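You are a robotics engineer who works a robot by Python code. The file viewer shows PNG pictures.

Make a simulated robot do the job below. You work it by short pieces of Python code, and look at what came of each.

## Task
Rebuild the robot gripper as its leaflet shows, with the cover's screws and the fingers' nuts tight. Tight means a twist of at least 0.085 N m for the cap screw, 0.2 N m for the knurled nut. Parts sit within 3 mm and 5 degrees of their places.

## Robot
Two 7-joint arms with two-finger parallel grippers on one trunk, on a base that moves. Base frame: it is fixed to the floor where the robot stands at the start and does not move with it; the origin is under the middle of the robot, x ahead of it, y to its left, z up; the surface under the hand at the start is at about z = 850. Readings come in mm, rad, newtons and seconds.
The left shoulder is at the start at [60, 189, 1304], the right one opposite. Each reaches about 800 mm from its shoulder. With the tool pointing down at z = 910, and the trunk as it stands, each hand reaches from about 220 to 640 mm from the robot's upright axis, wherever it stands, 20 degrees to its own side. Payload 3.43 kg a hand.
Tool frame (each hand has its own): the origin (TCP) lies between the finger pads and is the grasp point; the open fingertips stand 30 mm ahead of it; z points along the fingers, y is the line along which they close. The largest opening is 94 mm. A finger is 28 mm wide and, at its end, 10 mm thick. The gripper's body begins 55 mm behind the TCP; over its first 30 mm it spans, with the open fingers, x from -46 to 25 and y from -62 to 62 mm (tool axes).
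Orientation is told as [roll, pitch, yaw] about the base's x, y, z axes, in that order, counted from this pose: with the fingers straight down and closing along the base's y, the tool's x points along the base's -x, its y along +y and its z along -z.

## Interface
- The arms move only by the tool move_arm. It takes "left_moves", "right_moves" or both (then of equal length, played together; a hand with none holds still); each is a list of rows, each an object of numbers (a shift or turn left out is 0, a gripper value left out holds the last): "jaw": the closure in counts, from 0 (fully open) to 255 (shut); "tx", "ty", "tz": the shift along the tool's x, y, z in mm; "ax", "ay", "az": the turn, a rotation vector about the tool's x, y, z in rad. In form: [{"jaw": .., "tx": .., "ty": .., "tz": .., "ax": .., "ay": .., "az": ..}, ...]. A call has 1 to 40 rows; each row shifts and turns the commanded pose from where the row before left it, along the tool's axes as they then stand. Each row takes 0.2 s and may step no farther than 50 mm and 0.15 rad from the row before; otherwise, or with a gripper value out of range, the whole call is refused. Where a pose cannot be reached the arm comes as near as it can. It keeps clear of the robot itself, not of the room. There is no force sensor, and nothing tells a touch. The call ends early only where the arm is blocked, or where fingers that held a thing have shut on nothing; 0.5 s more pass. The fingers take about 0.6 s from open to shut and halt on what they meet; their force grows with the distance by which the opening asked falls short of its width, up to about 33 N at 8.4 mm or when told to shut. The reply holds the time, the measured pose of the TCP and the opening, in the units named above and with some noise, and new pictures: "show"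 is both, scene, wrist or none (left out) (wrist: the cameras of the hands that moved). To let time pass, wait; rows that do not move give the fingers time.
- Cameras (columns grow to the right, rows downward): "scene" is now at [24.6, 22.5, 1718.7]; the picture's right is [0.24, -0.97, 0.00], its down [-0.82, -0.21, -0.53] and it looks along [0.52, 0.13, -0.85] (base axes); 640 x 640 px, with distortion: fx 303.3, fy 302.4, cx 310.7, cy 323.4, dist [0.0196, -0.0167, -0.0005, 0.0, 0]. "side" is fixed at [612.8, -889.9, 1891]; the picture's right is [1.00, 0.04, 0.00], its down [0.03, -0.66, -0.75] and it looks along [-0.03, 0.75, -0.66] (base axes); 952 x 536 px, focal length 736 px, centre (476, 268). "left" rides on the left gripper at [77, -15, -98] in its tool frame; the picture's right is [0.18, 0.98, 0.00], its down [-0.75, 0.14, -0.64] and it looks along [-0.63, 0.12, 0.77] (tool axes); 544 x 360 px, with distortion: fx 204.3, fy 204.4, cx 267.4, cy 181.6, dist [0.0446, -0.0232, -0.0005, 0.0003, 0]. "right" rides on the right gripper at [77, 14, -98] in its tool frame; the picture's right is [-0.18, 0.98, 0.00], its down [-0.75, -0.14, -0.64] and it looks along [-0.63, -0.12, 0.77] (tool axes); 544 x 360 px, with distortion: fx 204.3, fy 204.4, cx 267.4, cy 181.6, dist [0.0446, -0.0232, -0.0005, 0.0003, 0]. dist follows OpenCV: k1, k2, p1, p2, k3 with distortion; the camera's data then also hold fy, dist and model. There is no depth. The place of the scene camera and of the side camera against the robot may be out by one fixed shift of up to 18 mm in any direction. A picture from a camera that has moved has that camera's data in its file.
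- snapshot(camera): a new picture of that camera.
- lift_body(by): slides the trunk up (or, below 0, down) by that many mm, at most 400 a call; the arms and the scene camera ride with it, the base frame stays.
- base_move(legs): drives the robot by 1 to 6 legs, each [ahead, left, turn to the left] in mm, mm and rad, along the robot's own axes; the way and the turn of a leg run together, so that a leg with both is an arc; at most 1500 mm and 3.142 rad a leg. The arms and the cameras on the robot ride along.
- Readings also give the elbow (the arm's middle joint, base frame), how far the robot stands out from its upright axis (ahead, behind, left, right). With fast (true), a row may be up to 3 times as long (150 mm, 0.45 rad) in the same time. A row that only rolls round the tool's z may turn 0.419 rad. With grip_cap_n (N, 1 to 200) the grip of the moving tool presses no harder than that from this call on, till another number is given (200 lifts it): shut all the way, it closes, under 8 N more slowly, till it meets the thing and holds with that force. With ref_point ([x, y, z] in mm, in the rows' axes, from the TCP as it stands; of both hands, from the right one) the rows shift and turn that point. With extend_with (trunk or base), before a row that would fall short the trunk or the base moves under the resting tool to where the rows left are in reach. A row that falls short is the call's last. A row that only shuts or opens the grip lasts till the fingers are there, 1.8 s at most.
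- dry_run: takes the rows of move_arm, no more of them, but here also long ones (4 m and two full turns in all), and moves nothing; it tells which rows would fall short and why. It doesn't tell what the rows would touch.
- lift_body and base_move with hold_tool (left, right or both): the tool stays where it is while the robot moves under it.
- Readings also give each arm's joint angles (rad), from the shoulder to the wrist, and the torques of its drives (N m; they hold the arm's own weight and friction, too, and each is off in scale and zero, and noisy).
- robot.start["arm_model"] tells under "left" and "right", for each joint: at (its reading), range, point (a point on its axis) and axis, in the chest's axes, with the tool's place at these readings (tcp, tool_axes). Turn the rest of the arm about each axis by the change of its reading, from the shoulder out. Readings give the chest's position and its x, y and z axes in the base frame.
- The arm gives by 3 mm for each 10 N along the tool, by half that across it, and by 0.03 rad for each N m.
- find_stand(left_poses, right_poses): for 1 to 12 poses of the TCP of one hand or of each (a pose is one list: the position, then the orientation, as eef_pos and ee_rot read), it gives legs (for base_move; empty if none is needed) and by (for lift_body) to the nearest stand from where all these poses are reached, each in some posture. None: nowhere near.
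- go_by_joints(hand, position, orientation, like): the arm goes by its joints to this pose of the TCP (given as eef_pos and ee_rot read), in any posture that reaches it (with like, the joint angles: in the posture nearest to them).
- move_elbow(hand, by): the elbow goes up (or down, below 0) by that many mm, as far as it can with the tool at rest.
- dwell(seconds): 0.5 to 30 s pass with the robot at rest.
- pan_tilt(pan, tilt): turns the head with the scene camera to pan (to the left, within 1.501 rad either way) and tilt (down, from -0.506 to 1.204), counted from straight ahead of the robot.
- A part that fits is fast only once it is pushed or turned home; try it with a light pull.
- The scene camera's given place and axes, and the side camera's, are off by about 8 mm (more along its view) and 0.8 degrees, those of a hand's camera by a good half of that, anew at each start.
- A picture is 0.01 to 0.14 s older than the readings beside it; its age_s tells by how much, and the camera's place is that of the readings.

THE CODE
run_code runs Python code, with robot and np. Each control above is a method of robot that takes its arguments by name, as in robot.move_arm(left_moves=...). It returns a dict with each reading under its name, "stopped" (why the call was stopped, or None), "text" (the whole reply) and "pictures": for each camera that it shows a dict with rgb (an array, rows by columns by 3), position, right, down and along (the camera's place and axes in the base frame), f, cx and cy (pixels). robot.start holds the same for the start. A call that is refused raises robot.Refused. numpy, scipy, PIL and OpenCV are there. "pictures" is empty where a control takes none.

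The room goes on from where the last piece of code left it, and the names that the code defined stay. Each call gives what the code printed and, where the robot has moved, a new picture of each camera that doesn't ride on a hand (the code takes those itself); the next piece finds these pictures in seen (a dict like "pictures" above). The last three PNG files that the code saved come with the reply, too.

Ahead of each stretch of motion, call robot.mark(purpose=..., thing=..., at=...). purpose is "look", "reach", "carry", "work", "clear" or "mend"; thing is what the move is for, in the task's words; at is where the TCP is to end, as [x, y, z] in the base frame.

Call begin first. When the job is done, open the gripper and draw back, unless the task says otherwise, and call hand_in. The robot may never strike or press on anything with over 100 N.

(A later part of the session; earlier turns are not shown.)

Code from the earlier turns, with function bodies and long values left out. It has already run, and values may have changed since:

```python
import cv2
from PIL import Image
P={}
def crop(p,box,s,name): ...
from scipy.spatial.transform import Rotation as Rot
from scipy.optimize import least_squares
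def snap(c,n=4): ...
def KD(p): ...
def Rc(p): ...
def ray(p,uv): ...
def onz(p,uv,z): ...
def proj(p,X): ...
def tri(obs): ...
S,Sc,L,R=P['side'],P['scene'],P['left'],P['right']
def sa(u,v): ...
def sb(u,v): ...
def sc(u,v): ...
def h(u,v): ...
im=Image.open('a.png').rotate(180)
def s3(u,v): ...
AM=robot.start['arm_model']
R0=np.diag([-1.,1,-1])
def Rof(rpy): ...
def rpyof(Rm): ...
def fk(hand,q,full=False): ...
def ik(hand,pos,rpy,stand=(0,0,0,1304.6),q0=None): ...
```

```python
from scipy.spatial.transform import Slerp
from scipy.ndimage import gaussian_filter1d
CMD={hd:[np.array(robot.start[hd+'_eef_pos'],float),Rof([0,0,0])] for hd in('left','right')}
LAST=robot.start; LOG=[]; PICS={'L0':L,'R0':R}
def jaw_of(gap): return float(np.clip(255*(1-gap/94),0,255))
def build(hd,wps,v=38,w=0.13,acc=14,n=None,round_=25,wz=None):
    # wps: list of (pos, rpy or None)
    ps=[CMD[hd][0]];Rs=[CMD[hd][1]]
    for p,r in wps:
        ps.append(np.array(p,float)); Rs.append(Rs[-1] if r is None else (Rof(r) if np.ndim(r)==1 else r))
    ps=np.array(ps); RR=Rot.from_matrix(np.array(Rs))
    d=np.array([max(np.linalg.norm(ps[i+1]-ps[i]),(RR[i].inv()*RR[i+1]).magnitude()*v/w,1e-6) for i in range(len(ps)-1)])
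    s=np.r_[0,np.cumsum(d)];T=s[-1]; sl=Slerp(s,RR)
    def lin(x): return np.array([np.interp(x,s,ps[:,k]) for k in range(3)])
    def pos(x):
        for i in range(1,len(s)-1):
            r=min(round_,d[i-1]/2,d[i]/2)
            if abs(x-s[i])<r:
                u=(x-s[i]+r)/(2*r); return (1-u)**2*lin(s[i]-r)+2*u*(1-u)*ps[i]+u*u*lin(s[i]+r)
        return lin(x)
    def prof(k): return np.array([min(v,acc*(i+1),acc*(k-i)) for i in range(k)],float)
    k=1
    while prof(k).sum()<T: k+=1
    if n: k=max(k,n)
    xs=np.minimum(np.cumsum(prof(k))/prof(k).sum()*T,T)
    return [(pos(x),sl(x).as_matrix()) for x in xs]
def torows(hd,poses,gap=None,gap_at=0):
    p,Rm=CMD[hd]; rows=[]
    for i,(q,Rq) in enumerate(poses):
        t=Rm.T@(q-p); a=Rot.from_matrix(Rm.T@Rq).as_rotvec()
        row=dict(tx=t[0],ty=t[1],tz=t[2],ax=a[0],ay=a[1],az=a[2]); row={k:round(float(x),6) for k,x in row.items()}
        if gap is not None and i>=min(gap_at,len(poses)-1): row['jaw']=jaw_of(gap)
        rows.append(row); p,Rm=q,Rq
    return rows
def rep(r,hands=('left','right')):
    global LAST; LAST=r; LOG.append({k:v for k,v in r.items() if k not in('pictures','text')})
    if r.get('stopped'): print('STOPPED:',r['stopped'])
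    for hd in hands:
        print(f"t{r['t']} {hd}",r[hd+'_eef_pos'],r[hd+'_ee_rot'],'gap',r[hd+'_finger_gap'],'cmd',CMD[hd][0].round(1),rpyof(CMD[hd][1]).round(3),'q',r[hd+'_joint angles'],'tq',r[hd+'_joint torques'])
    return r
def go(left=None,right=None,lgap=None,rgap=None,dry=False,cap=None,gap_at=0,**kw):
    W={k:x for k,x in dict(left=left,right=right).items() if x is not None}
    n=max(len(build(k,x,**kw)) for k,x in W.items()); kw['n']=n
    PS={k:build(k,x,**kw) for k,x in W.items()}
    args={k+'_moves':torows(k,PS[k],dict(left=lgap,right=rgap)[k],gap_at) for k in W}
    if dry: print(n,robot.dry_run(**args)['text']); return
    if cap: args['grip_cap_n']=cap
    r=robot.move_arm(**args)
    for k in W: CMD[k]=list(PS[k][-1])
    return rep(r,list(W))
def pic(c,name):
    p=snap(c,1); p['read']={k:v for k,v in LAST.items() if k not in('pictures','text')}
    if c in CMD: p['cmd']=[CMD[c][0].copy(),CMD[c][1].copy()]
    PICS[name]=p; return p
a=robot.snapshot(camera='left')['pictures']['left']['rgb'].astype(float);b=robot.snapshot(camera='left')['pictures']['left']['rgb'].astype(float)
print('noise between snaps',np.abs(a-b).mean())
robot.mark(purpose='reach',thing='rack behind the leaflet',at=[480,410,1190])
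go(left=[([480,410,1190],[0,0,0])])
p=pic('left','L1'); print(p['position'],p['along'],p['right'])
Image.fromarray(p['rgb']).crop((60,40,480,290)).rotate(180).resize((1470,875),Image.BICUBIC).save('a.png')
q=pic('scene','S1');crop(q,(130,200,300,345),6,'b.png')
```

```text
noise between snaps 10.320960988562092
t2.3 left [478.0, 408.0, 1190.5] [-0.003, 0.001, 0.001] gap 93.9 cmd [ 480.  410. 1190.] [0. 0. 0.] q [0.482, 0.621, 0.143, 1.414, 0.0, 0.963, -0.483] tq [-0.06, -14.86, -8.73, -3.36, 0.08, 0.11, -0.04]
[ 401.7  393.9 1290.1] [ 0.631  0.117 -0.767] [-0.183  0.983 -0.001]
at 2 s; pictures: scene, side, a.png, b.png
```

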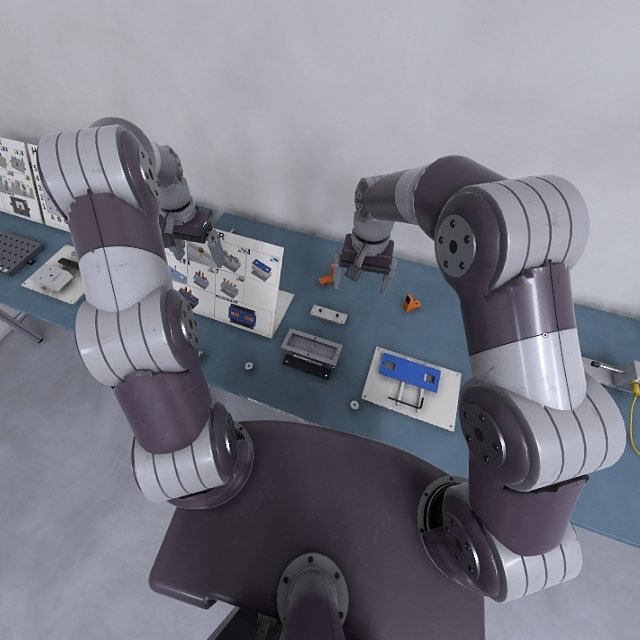

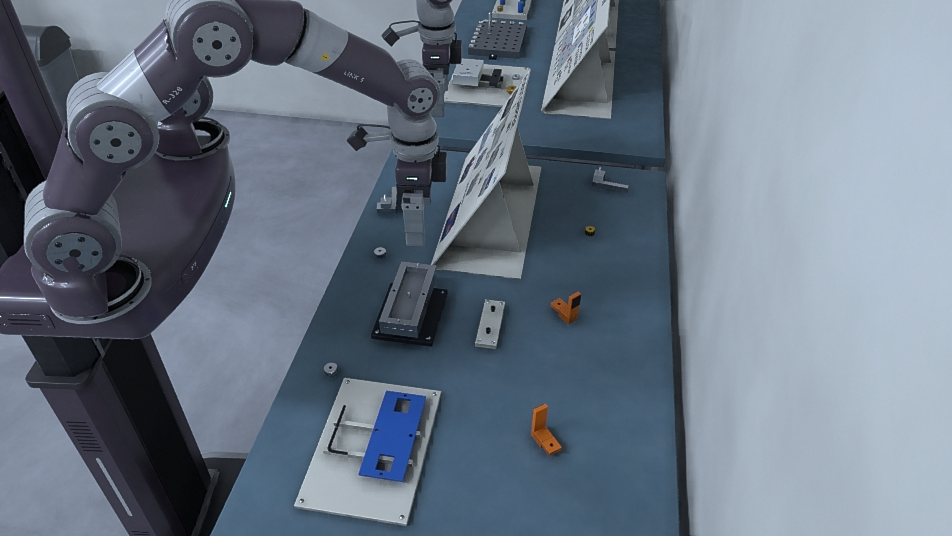

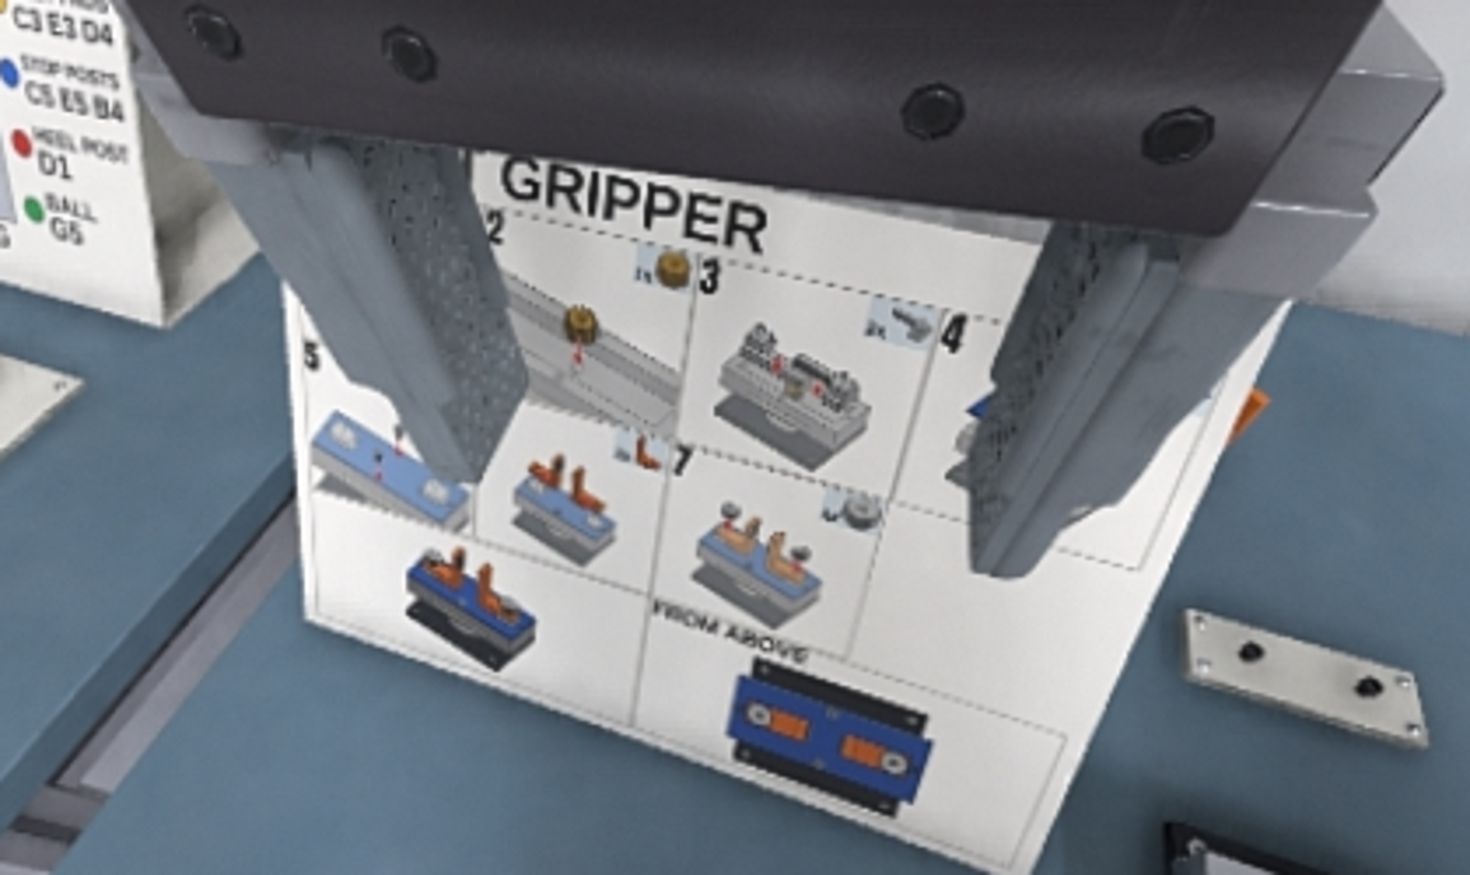

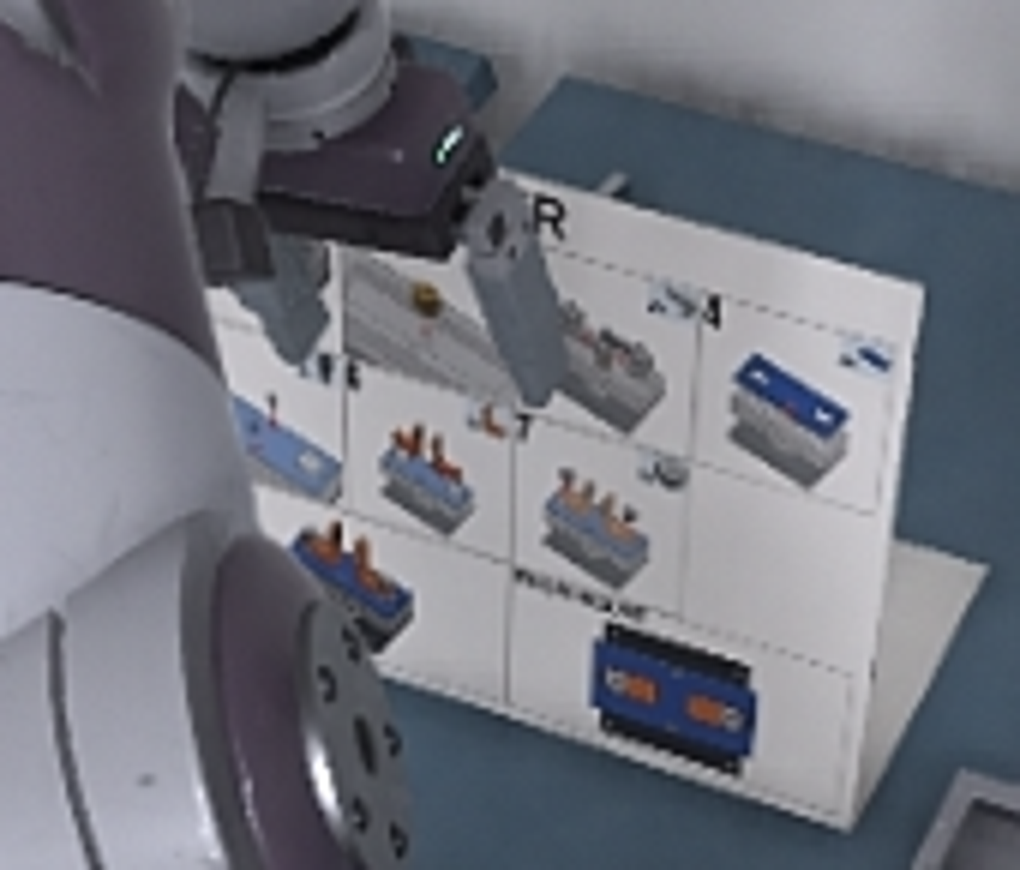

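```python
def pic(c,name,n=5):
    p=snap(c,n); p['read']={k:v for k,v in LAST.items() if k not in('pictures','text')}
    if c in CMD: p['cmd']=[CMD[c][0].copy(),CMD[c][1].copy()]
    PICS[name]=p; return p
def fkw(hd,r):
    a,b=fk(hd,r[hd+'_joint angles']); C=np.array(r['chest axes']).T
    return np.array(r['chest position'])+C@a, C@b
for r in (robot.start,LAST):
    print({k:r[k] for k in ['robot x, y, heading','chest position','chest axes','right_eef_pos','right_joint angles','right_joint torques','left_eef_pos']})
    for hd in CMD: print(hd,fkw(hd,r)[0],rpyof(fkw(hd,r)[1]),fk(hd,r[hd+'_joint angles'])[0])
p=pic('left','L1',8); r1=pic('right','R1'); print(r1['position'],R['position'],r1['along'],R['along'])
print(PICS['S1']['position'],Sc['position'])
def flipcrop(p,box,s,name):
    im=Image.fromarray(p['rgb']).crop(box).rotate(180); im.resize((int(im.width*s),int(im.height*s)),Image.LANCZOS).save(name)
flipcrop(p,(205,145,290,220),12,'a.png')
crop(p,(205,50,280,110),14,'b.png')
crop(R,(440,12,525,62),14,'c.png')
```

```text
{'robot x, y, heading': [3.4, 3.0, 0.0], 'chest position': [2.4, 1.0, 1304.6], 'chest axes': [[1.0, 0.0, -0.0016], [0.0, 1.0, -0.0012], [0.0016, 0.0012, 1.0]], 'right_eef_pos': [476.5, 18.7, 1194.4], 'right_joint angles': [-0.459, 0.581, 0.178, 1.426, 0.0, 0.956, 0.459], 'right_joint torques': [-1.29, -14.4, -9.29, -4.2, -0.04, -0.07, -0.16], 'left_eef_pos': [352.1, 410.3, 1144.6]}
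left [ 349.83   408.745 1145.887] [-0.001  0.002  0.   ] [ 347.683  407.934 -157.668]
right [ 475.112   15.498 1196.468] [ 0. -0. -0.] [ 472.884   14.627 -107.358]
{'robot x, y, heading': [3.4, 3.0, 0.0], 'chest position': [3.3, 1.9, 1304.8], 'chest axes': [[1.0, 0.0, -0.002], [0.0, 1.0, -0.0013], [0.002, 0.0013, 1.0]], 'right_eef_pos': [476.8, 18.6, 1194.5], 'right_joint angles': [-0.459, 0.581, 0.178, 1.426, -0.002, 0.958, 0.459], 'right_joint torques': [-1.31, -14.51, -8.71, -4.29, -0.14, -0.07, -0.12], 'left_eef_pos': [478.0, 408.0, 1190.5]}
left [ 476.965  406.594 1193.895] [ 0.    -0.    -0.001] [ 473.884  404.836 -109.431]
right [ 475.75    15.905 1196.478] [-0.002  0.001  0.001] [ 472.665   14.144 -107.358]
[ 400.8   31.4 1293.2] [ 400.4   31.4 1292.9] [ 0.63  -0.12  -0.767] [ 0.631 -0.119 -0.766]
[  25.4   22.6 1718.7] [  24.6   22.5 1718.7]
at 2 s; pictures: a.png, b.png, c.png
```

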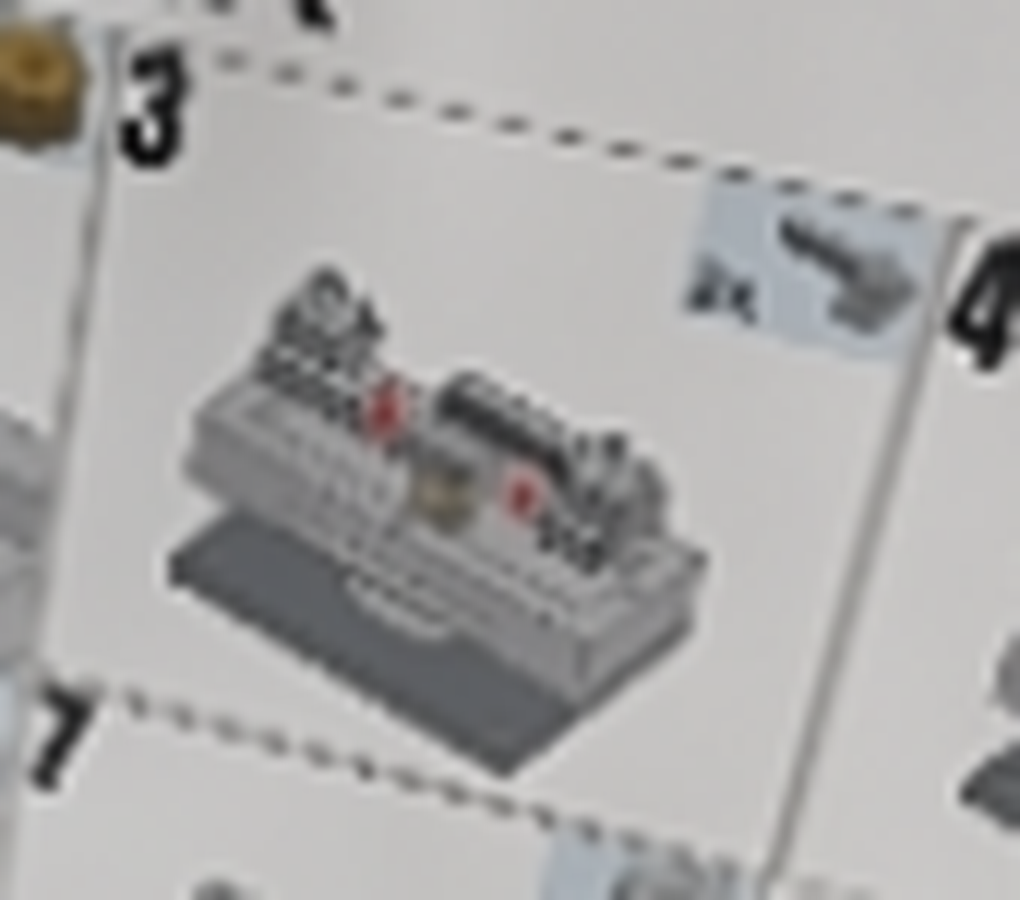

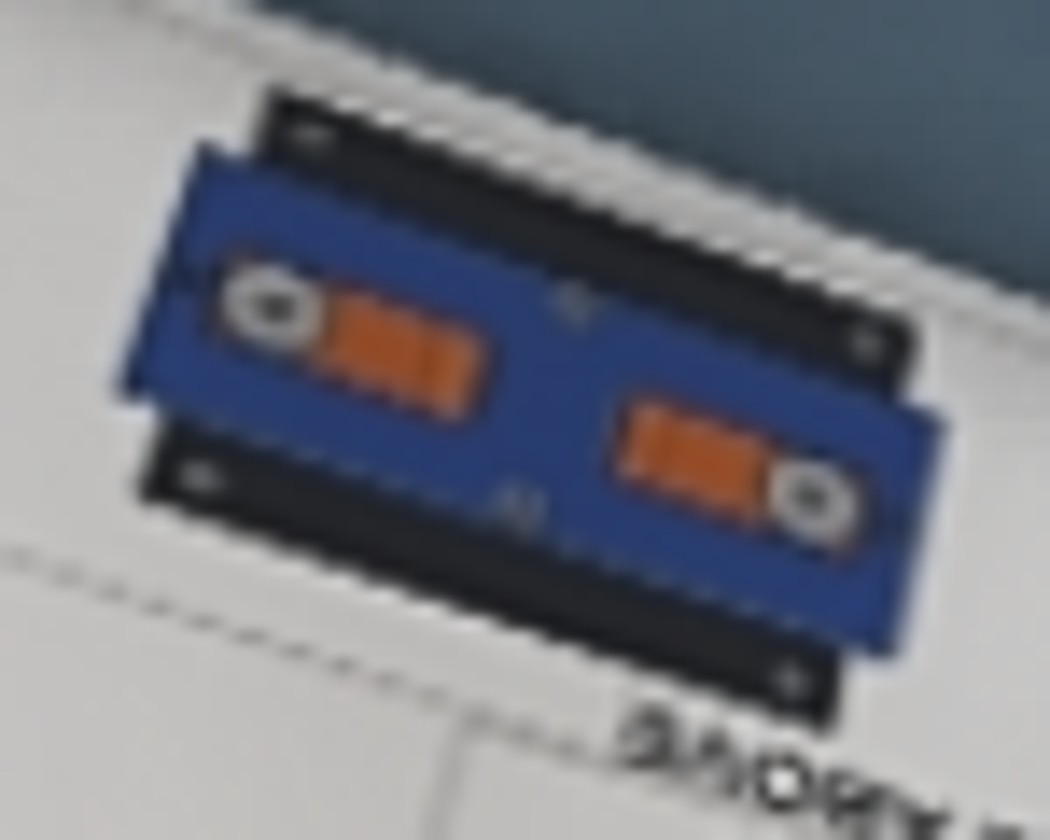

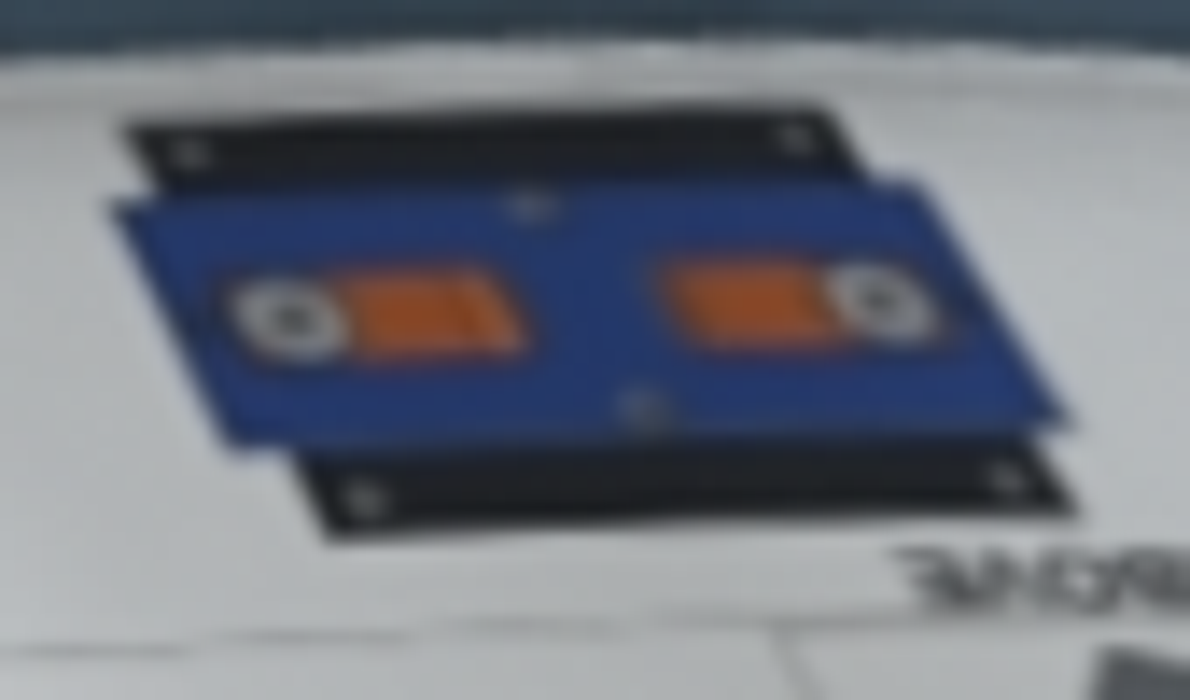

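```python
st=(285,352,0,1304.6)
for hd,pp,yw in [('left',[849,620,895],2.79),('right',[809,399,882],0.2),('left',[815,680,1100],1.),('right',[795,395,1100],0.2)]:
    q,e,pts=ik(hd,pp,[0,0,yw],st); print(hd,q,round(e,2),pts[3:6].round())
def base(legs,**kw):
    b0=np.array(LAST['robot x, y, heading']); e0={k:np.array(LAST[k+'_eef_pos']) for k in CMD}
    r=robot.base_move(legs=legs,**kw); b1=np.array(r['robot x, y, heading'])
    Rz=Rot.from_euler('z',b1[2]-b0[2]).as_matrix()
    for k in CMD:
        if kw.get('hold_tool') in (k,'both'): continue
        CMD[k]=[Rz@(CMD[k][0]-np.r_[b0[:2],0])+np.r_[b1[:2],0],Rz@CMD[k][1]]
    print('base',b1,r['chest position'],r['chest axes']); return rep(r)
robot.mark(purpose='reach',thing='pinion',at=[809,399,882])
r=base([[280,348,0]])
```

```text
left [0.158 1.462 0.096 0.914 0.002 0.671 2.631] 0.0 [[ 656.  589. 1290.]
 [ 736.  602. 1244.]
 [ 849.  620. 1100.]]
right [-0.471  1.555  0.081  0.766 -0.001  0.741  0.271] 0.0 [[ 624.  304. 1263.]
 [ 698.  343. 1223.]
 [ 809.  399. 1087.]]
left [0.29  0.848 0.167 1.313 0.001 0.816 0.709] 0.0 [[ 604.  617. 1465.]
 [ 687.  642. 1431.]
 [ 815.  680. 1305.]]
right [-0.477  0.891  0.175  1.202 -0.     0.876  0.277] 0.0 [[ 591.  289. 1452.]
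 [ 670.  330. 1423.]
 [ 795.  395. 1305.]]
base [283.5   352.7     0.002] [289.6, 353.9, 1303.6] [[1.0, 0.0014, -0.0027], [-0.0014, 1.0, -0.0021], [0.0027, 0.0021, 1.0]]
t5.5 left [765.1, 760.2, 1191.0] [-0.004, 0.003, 0.002] gap 93.9 cmd [ 759.3  760.7 1190. ] [0.    0.    0.002] q [0.482, 0.621, 0.143, 1.414, 0.002, 0.965, -0.483] tq [-0.59, -15.19, -8.57, -3.41, 0.07, 0.06, -0.02]
t5.5 right [765.0, 370.0, 1194.2] [-0.004, 0.002, 0.002] gap 94.0 cmd [ 756.6  369.3 1194.4] [0.    0.    0.002] q [-0.459, 0.583, 0.176, 1.424, -0.002, 0.958, 0.459] tq [-0.82, -14.93, -9.01, -4.06, -0.08, -0.12, -0.15]
at 5 s; pictures: scene, side
```

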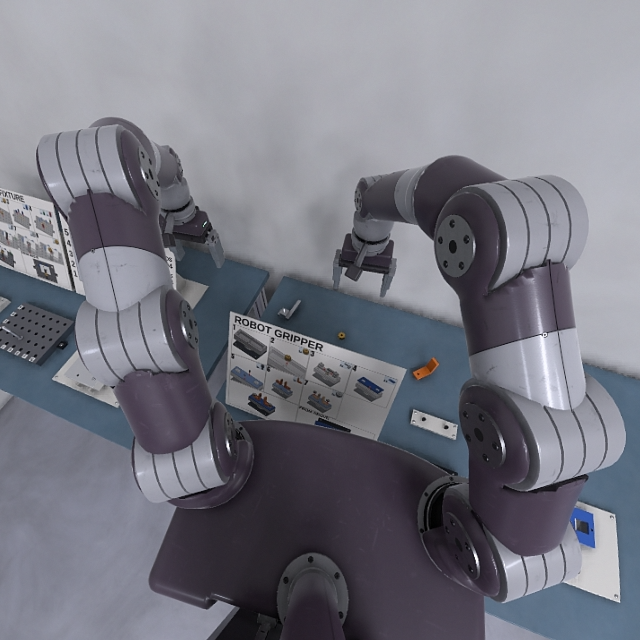

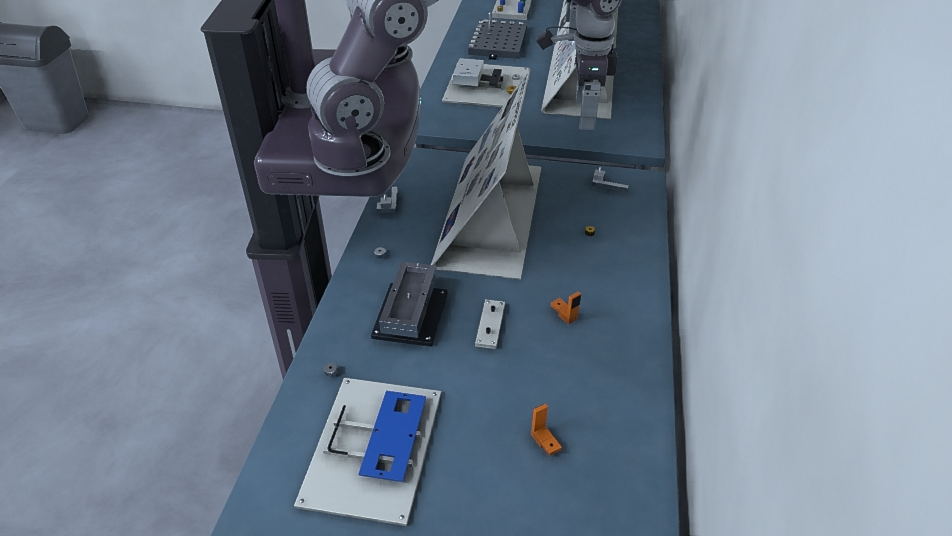

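```python
def sync():
    for k in CMD: CMD[k][0]=np.array(LAST[k+'_eef_pos'],float)
sync()
l2=pic('left','L2');r2=pic('right','R2');s2=pic('scene','S2')
print(l2['position'],r2['position'],s2['position'],l2['along'],r2['along'])
def two(a,b,name,s=2):
    im=Image.fromarray(np.vstack([a['rgb'][:260],b['rgb'][:260]])); im.resize((im.width*s,im.height*s),Image.BICUBIC).save(name)
two(l2,r2,'a.png')
crop(s2,(220,290,420,440),6,'b.png')
```

```text
[ 689.2  745.4 1288.6] [ 688.1  383.9 1294. ] [ 312.9  374.4 1718.7] [ 0.629  0.116 -0.769] [ 0.629 -0.119 -0.768]
at 5 s; pictures: a.png, b.png
```

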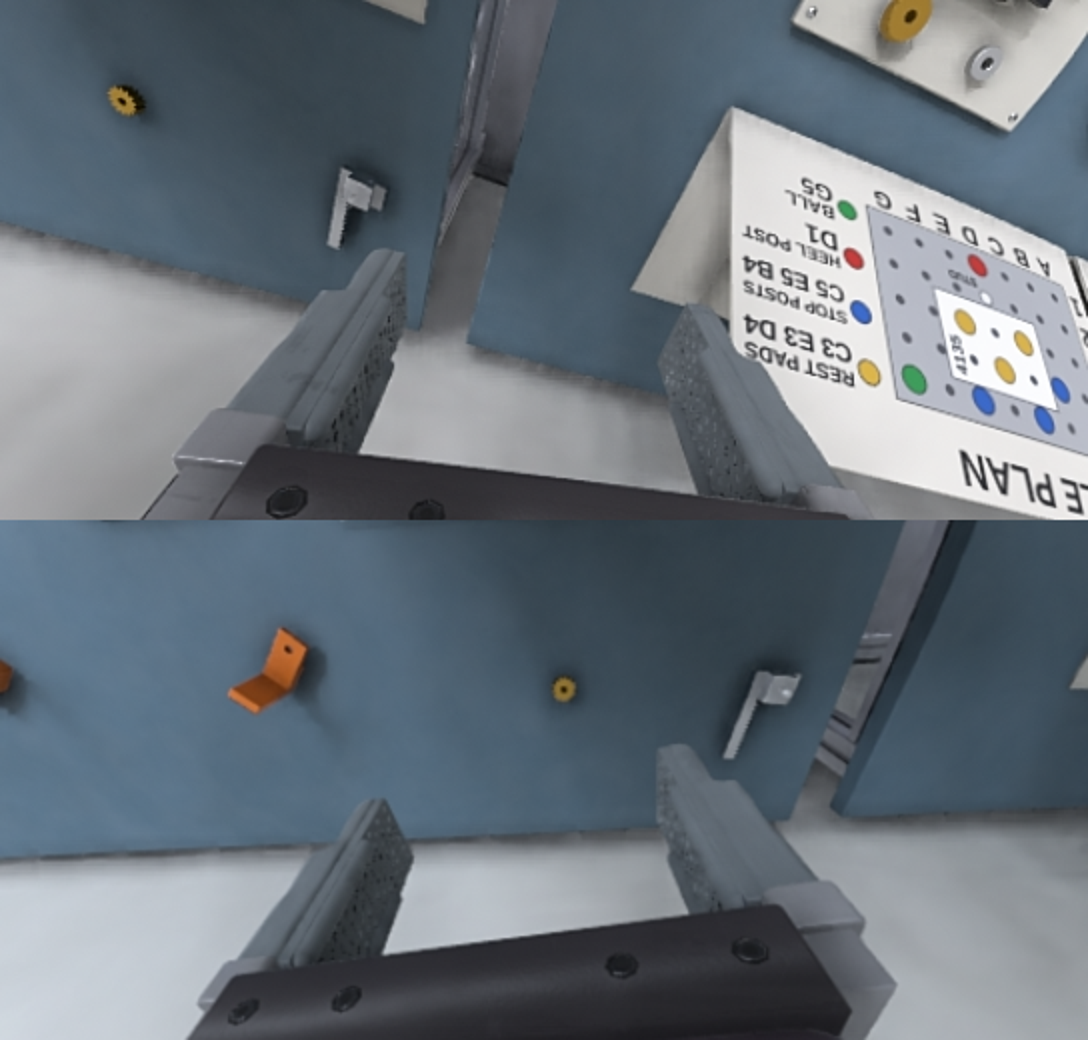

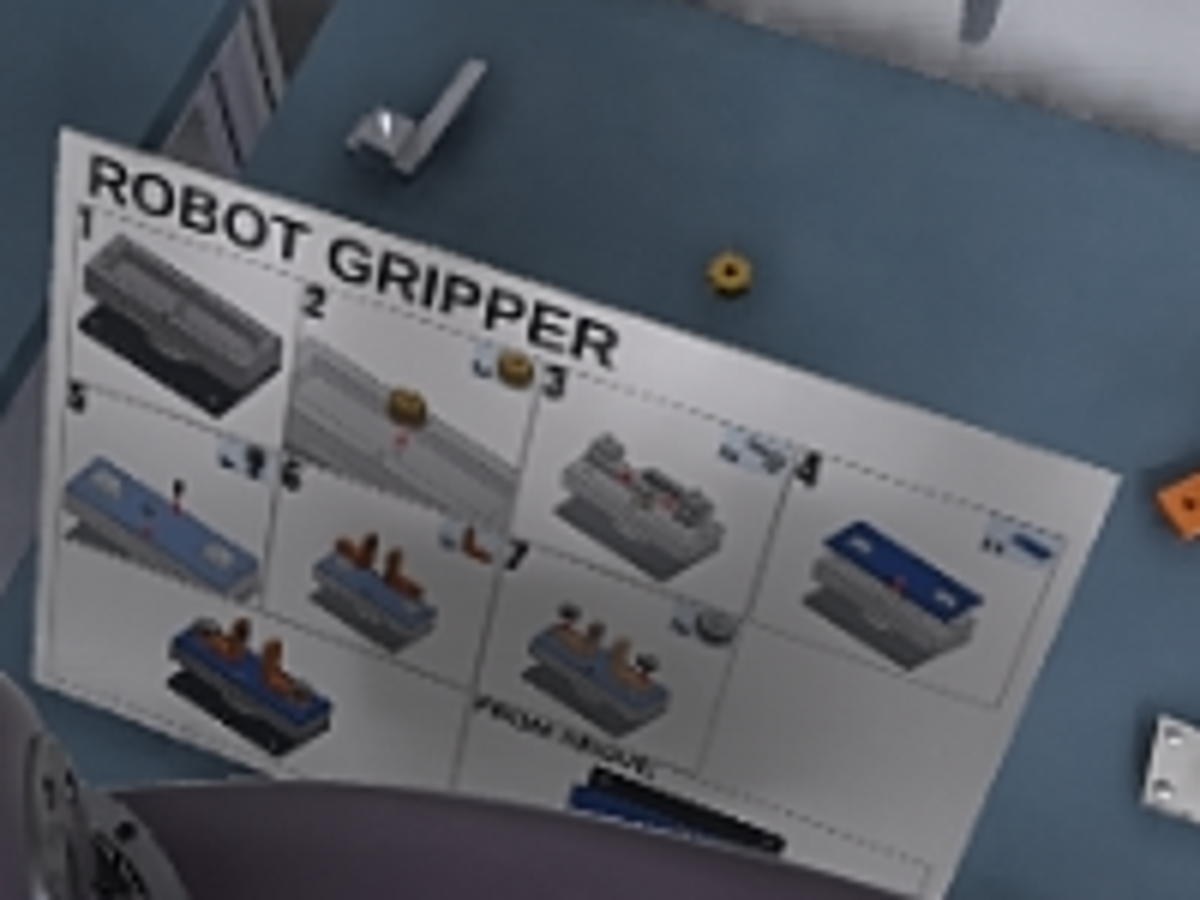

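```python
def s6(u,v): return (220+(u+.5)/6-.5,290+(v+.5)/6-.5)
print('pinion',tri([(l2,h(123,101)),(r2,h(564,169)),(s2,s6(730,271))]),onz(r2,[h(564,169)],862),onz(l2,[h(123,101)],862),onz(s2,[s6(730,271)],862))
print('post',onz(l2,[h(357,194)],877),onz(r2,[h(785,169)],877),onz(s2,[s6(389,131)],877))
for p,a,b in [(l2,h(346,169),h(332,246)),(r2,h(764,153),h(730,237)),(s2,s6(403,165),s6(478,63))]:
    X=onz(p,[a,b],862); d=X[1]-X[0]; print(X,np.linalg.norm(d),np.arctan2(d[1],d[0]))
def mount(c):
    s=1 if c=='left' else -1; az=0.186; el=np.radians(50.1)
    al=np.array([-np.cos(el)*np.cos(az),s*np.cos(el)*np.sin(az),np.sin(el)]); ri=np.array([s*np.sin(az),np.cos(az),0])
    return np.array([77,-14.5*s,-98.]),np.stack([ri,np.cross(al,ri),al],1)
def toolpose(p):
    t,M=mount(p['cam']); Rt=Rc(p)@M.T; return p['position']-Rt@t,Rt
for k,p in PICS.items():
    if p['cam'] in CMD:
        t,Rt=toolpose(p); rd=p.get('read',robot.start); print(k,t,rpyof(Rt).round(4),t-rd[p['cam']+'_eef_pos'],rd[p['cam']+'_ee_rot'])
def zoom(p,box,s,pts=None,segs=None,grid=True,gamma=1.0):
    rgb=p['rgb'] if gamma==1 else (255*(p['rgb']/255.)**gamma).astype(np.uint8)
    im=np.array(Image.fromarray(rgb).crop(box).resize(((box[2]-box[0])*s,(box[3]-box[1])*s),Image.BICUBIC))
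    f=lambda uv:tuple(int(round(x*16)) for x in ((np.array(uv)-box[:2]+.5)*s-.5))
    if grid:
        st=10 if s>=5 else 20
        for u in range(-(-box[0]//st)*st,box[2],st):
            x=f((u,0))[0]//16; cv2.line(im,(x,0),(x,7),(255,255,0),1); cv2.putText(im,str(u),(x-12,19),0,.4,(255,255,0),1)
        for v in range(-(-box[1]//st)*st,box[3],st):
            y=f((0,v))[1]//16; cv2.line(im,(0,y),(7,y),(255,255,0),1); cv2.putText(im,str(v),(9,y+4),0,.4,(255,255,0),1)
    for sg in (segs or []):
        for a,b in zip(sg[:-1],sg[1:]): cv2.line(im,f(a),f(b),(0,255,0),1,cv2.LINE_AA,4)
    for q in ([] if pts is None else pts): cv2.circle(im,f(q),32,(255,0,0),-1,cv2.LINE_AA,4)
    return im
def save(name,*ims,vert=False):
    ax=0 if vert else 1; m=max(i.shape[1-ax] for i in ims)
    ims=[np.pad(i,[(0,m-i.shape[0] if ax else 0),(0,0 if ax else m-i.shape[1]),(0,0)]) for i in ims]
    Image.fromarray(np.concatenate(ims,ax)).save(name)
ims=[]
for p in (l2,r2):
    t,Rt=toolpose(p)
    segs=[proj(p,np.array([[14,y,-20],[14,y,30],[-14,y,30],[-14,y,-20]])@Rt.T+t) for y in(-47,47)]
    ims.append(zoom(p,(130,100,410,250),5,segs=segs))
save('a.png',*ims,vert=True)
```

```text
pinion (array([810.904, 394.062, 859.598]), [array([-2. , -1.2]), array([2.7, 3.3]), array([0.4, 1.8])]) [803.357 389.479 862.   ] [811.633 398.785 862.   ] [815.867 396.691 862.   ]
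post [848.762 598.858 877.   ] [838.239 592.319 877.   ] [849.561 598.713 877.   ]
[[832.673 585.407 862.   ]
 [916.136 561.873 862.   ]] 86.71759328020437 -0.27482258724387265
[[825.038 577.548 862.   ]
 [904.368 556.391 862.   ]] 82.10323873395419 -0.26063064863161495
[[838.782 588.392 862.   ]
 [917.991 566.211 862.   ]] 82.25644474451953 -0.27304243054746374
L0 [ 353.168  411.197 1143.766] [-0.001  0.002 -0.001] [ 1.068  0.897 -0.834] [-0.003, 0.001, 0.001]
R0 [ 477.529   16.878 1195.005] [ 0.001 -0.002 -0.001] [ 1.029 -1.822  0.605] [-0.002, 0.0, 0.001]
L1 [ 478.743  408.173 1192.1  ] [-0.001 -0.    -0.002] [0.743 0.173 1.6  ] [-0.003, 0.001, 0.001]
R1 [ 477.817   16.773 1195.232] [-0.001 -0.    -0.001] [ 1.017 -1.827  0.732] [-0.002, 0.0, 0.001]
L2 [ 766.005  759.548 1190.396] [-0.003  0.002 -0.   ] [ 0.905 -0.652 -0.604] [-0.004, 0.003, 0.002]
R2 [ 764.972  369.333 1195.909] [-0.004  0.002  0.004] [-0.028 -0.667  1.709] [-0.004, 0.002, 0.002]
at 5 s; pictures: a.png
```

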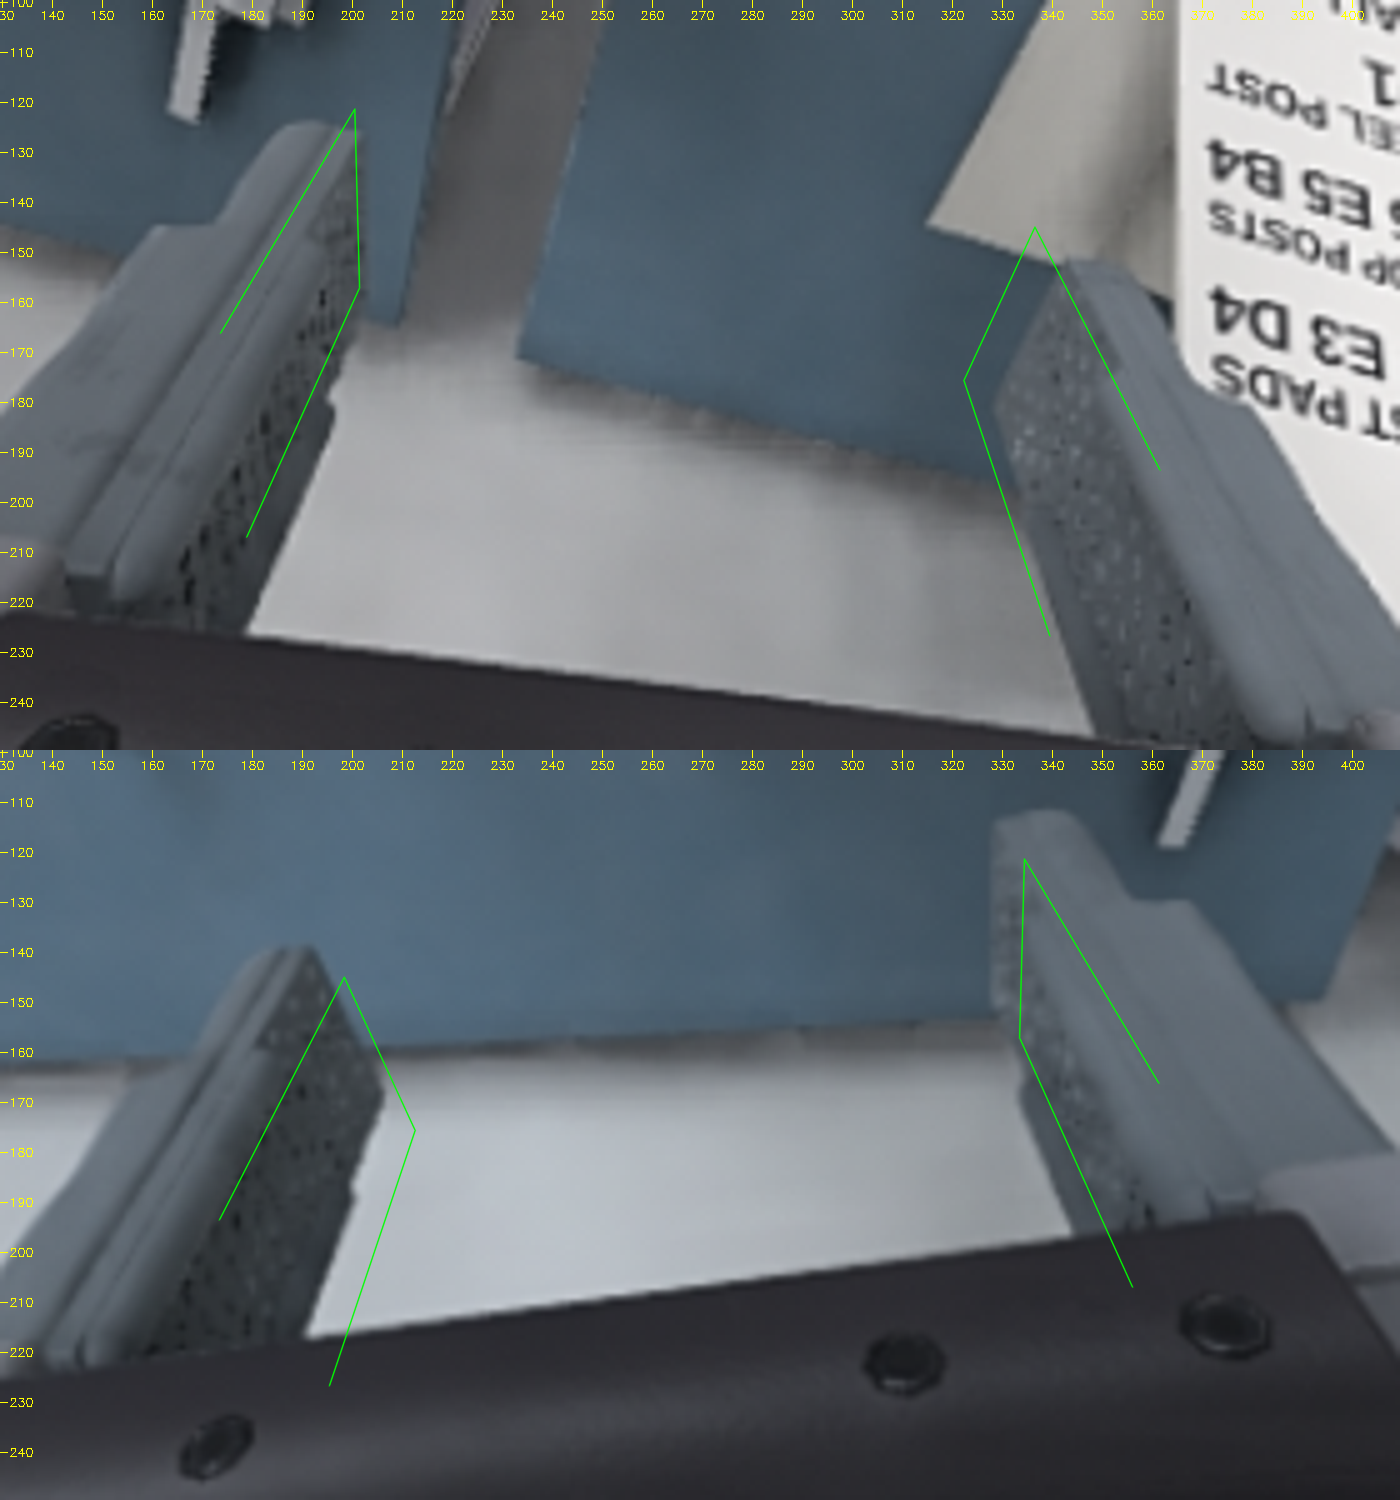

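```python
kw=dict(left=[([835,630,1060],[0,0,2.0]),([846,599,940],[0,0,2.87])],right=[([805,392,1060],[0,0,0]),([810,395,922],[0,0,0])],lgap=46,rgap=44,w=0.145)
go(dry=True,**kw)
robot.mark(purpose='reach',thing='pinion',at=[810,395,882])
go(**kw)
l3=pic('left','L3');r3=pic('right','R3')
for p in (l3,r3): t,Rt=toolpose(p); print(t,rpyof(Rt))
print(LAST['chest position'],LAST['robot x, y, heading'])
save('a.png',zoom(l3,(190,0,350,170),7))
save('b.png',zoom(r3,(200,70,330,180),8))
```

```text
22 every row is in reach
t10.4 left [843.3, 598.3, 941.1] [0.001, 0.0, 2.87] gap 46.4 cmd [846. 599. 940.] [0.   0.   2.87] q [0.112, 1.203, 0.25, 1.058, -0.002, 0.63, 2.758] tq [-0.66, -17.71, -8.49, -2.66, 0.16, 0.15, -0.04]
t10.4 right [809.0, 390.7, 922.1] [-0.004, 0.002, 0.002] gap 44.5 cmd [810. 395. 922.] [0. 0. 0.] q [-0.464, 1.325, 0.208, 0.915, -0.003, 0.698, 0.466] tq [-1.21, -18.31, -9.01, -3.41, -0.04, -0.16, -0.19]
[844.233 596.217 940.788] [ 0.    -0.001  2.868]
[809.286 392.129 922.079] [-0.004  0.004  0.002]
[289.7, 351.3, 1303.5] [283.5, 352.6, 0.002]
at 10 s; pictures: scene, side, a.png, b.png
```

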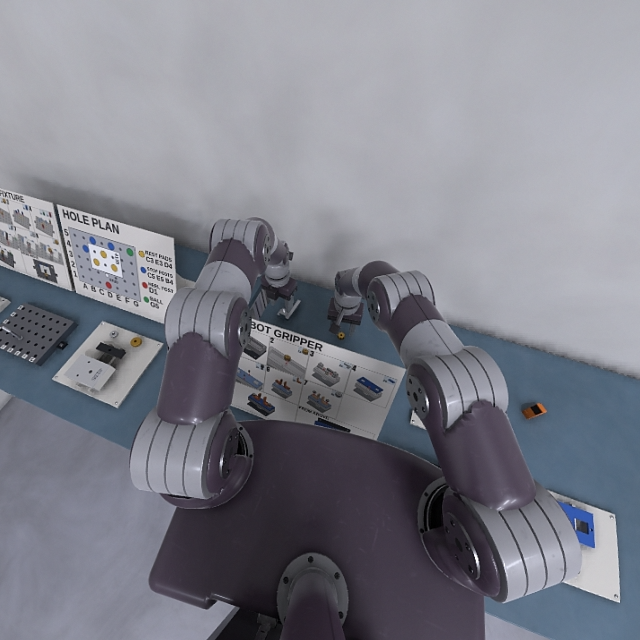

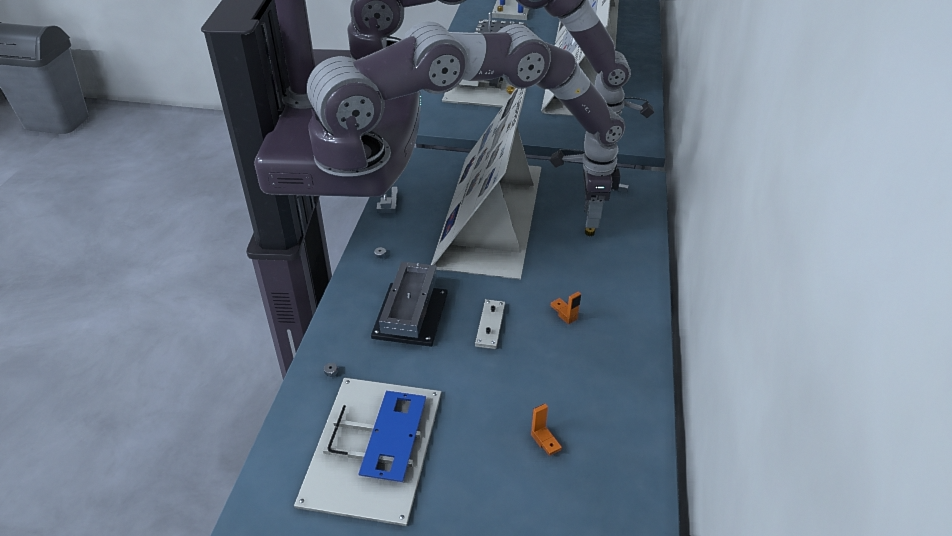

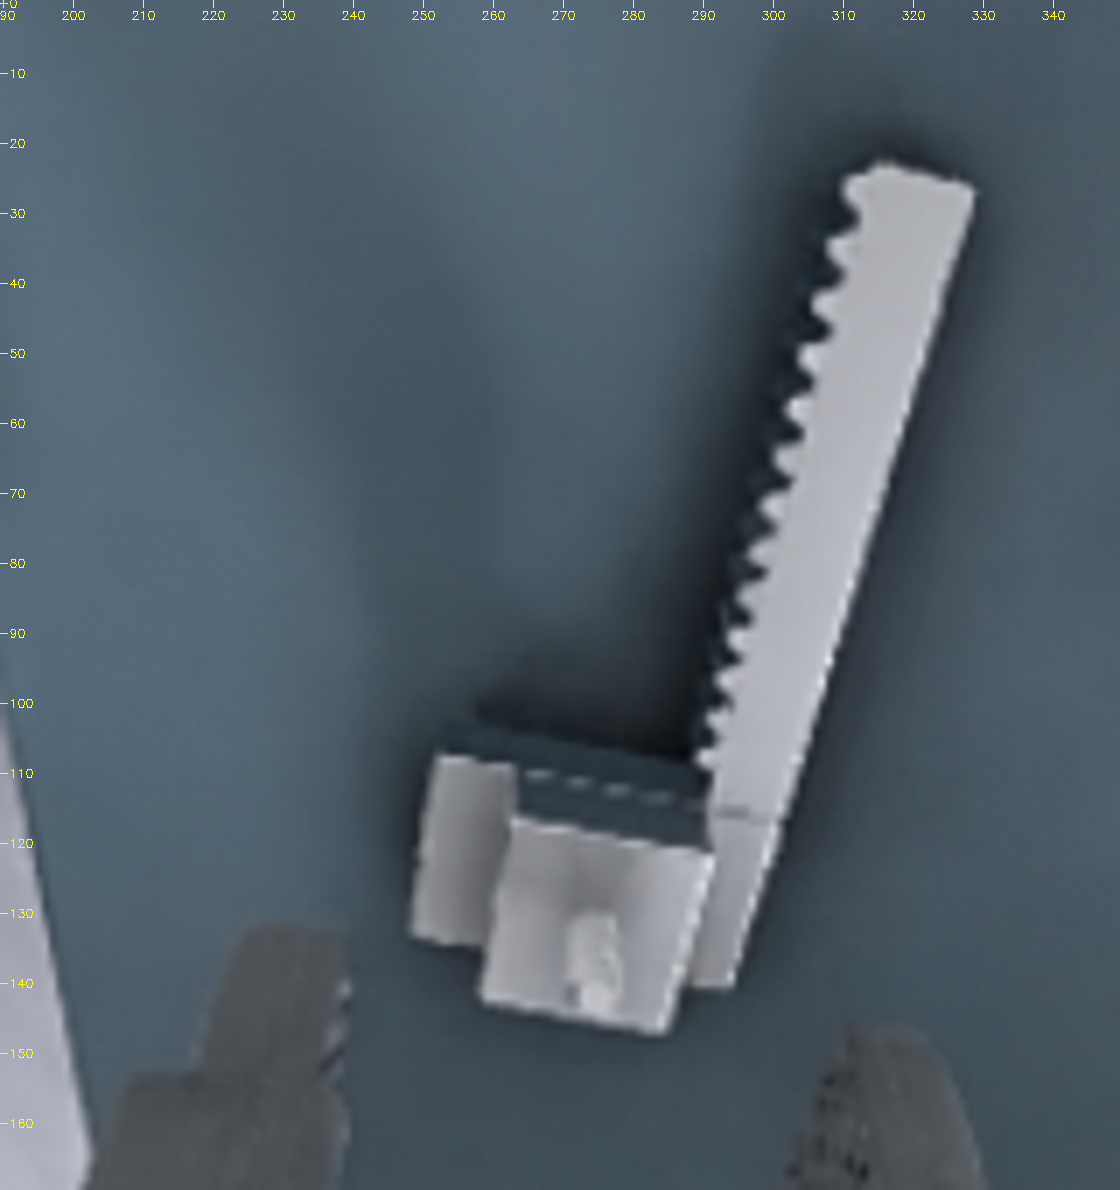

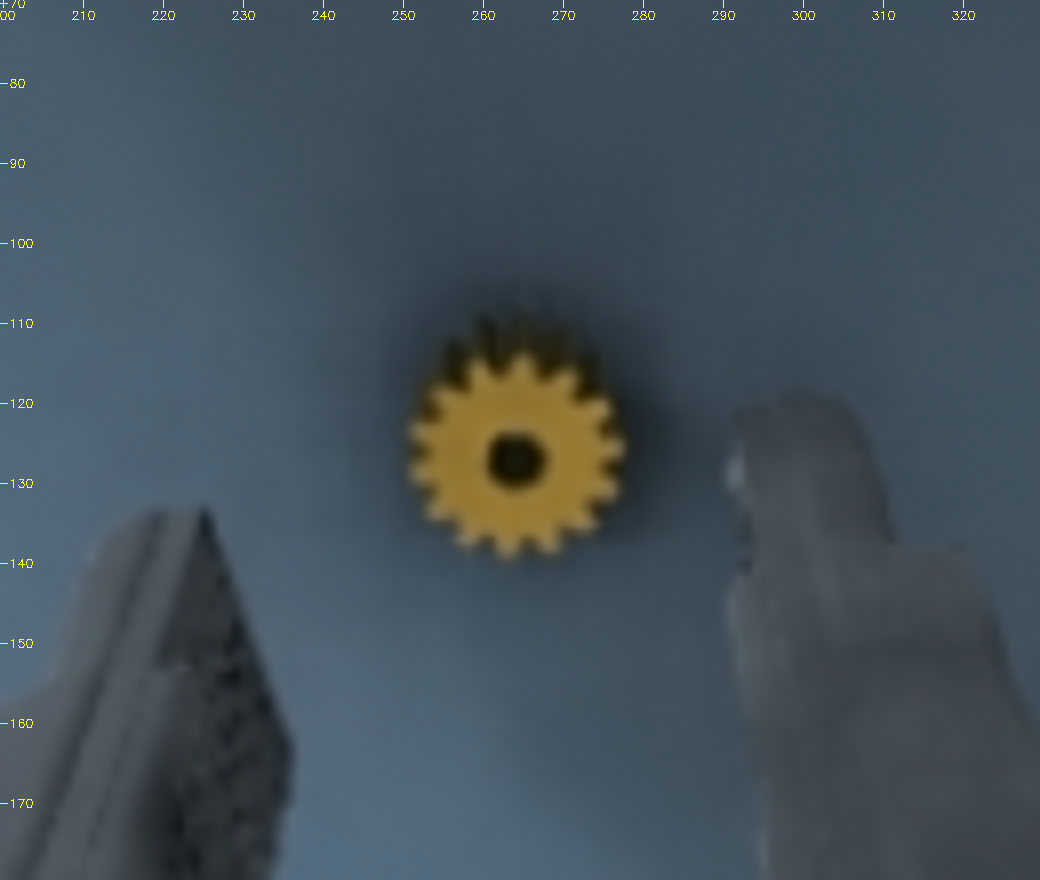

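```python
save('a.png',zoom(l2,(155,75,200,130),12),zoom(r2,(355,68,410,123),12))
save('b.png',np.hstack([zoom(l2,(128,235,228,275),6),zoom(l2,(345,255,445,295),6)]),np.hstack([zoom(r2,(100,222,200,262),6),zoom(r2,(295,198,395,238),6)]),vert=True)
save('c.png',np.hstack([zoom(PICS['L1'],(180,115,220,175),10),zoom(PICS['L1'],(315,140,360,200),10)]),np.hstack([zoom(R,(175,125,215,185),10),zoom(R,(315,100,360,160),10)]),vert=True)
```

```text
at 10 s; pictures: a.png, b.png, c.png
```

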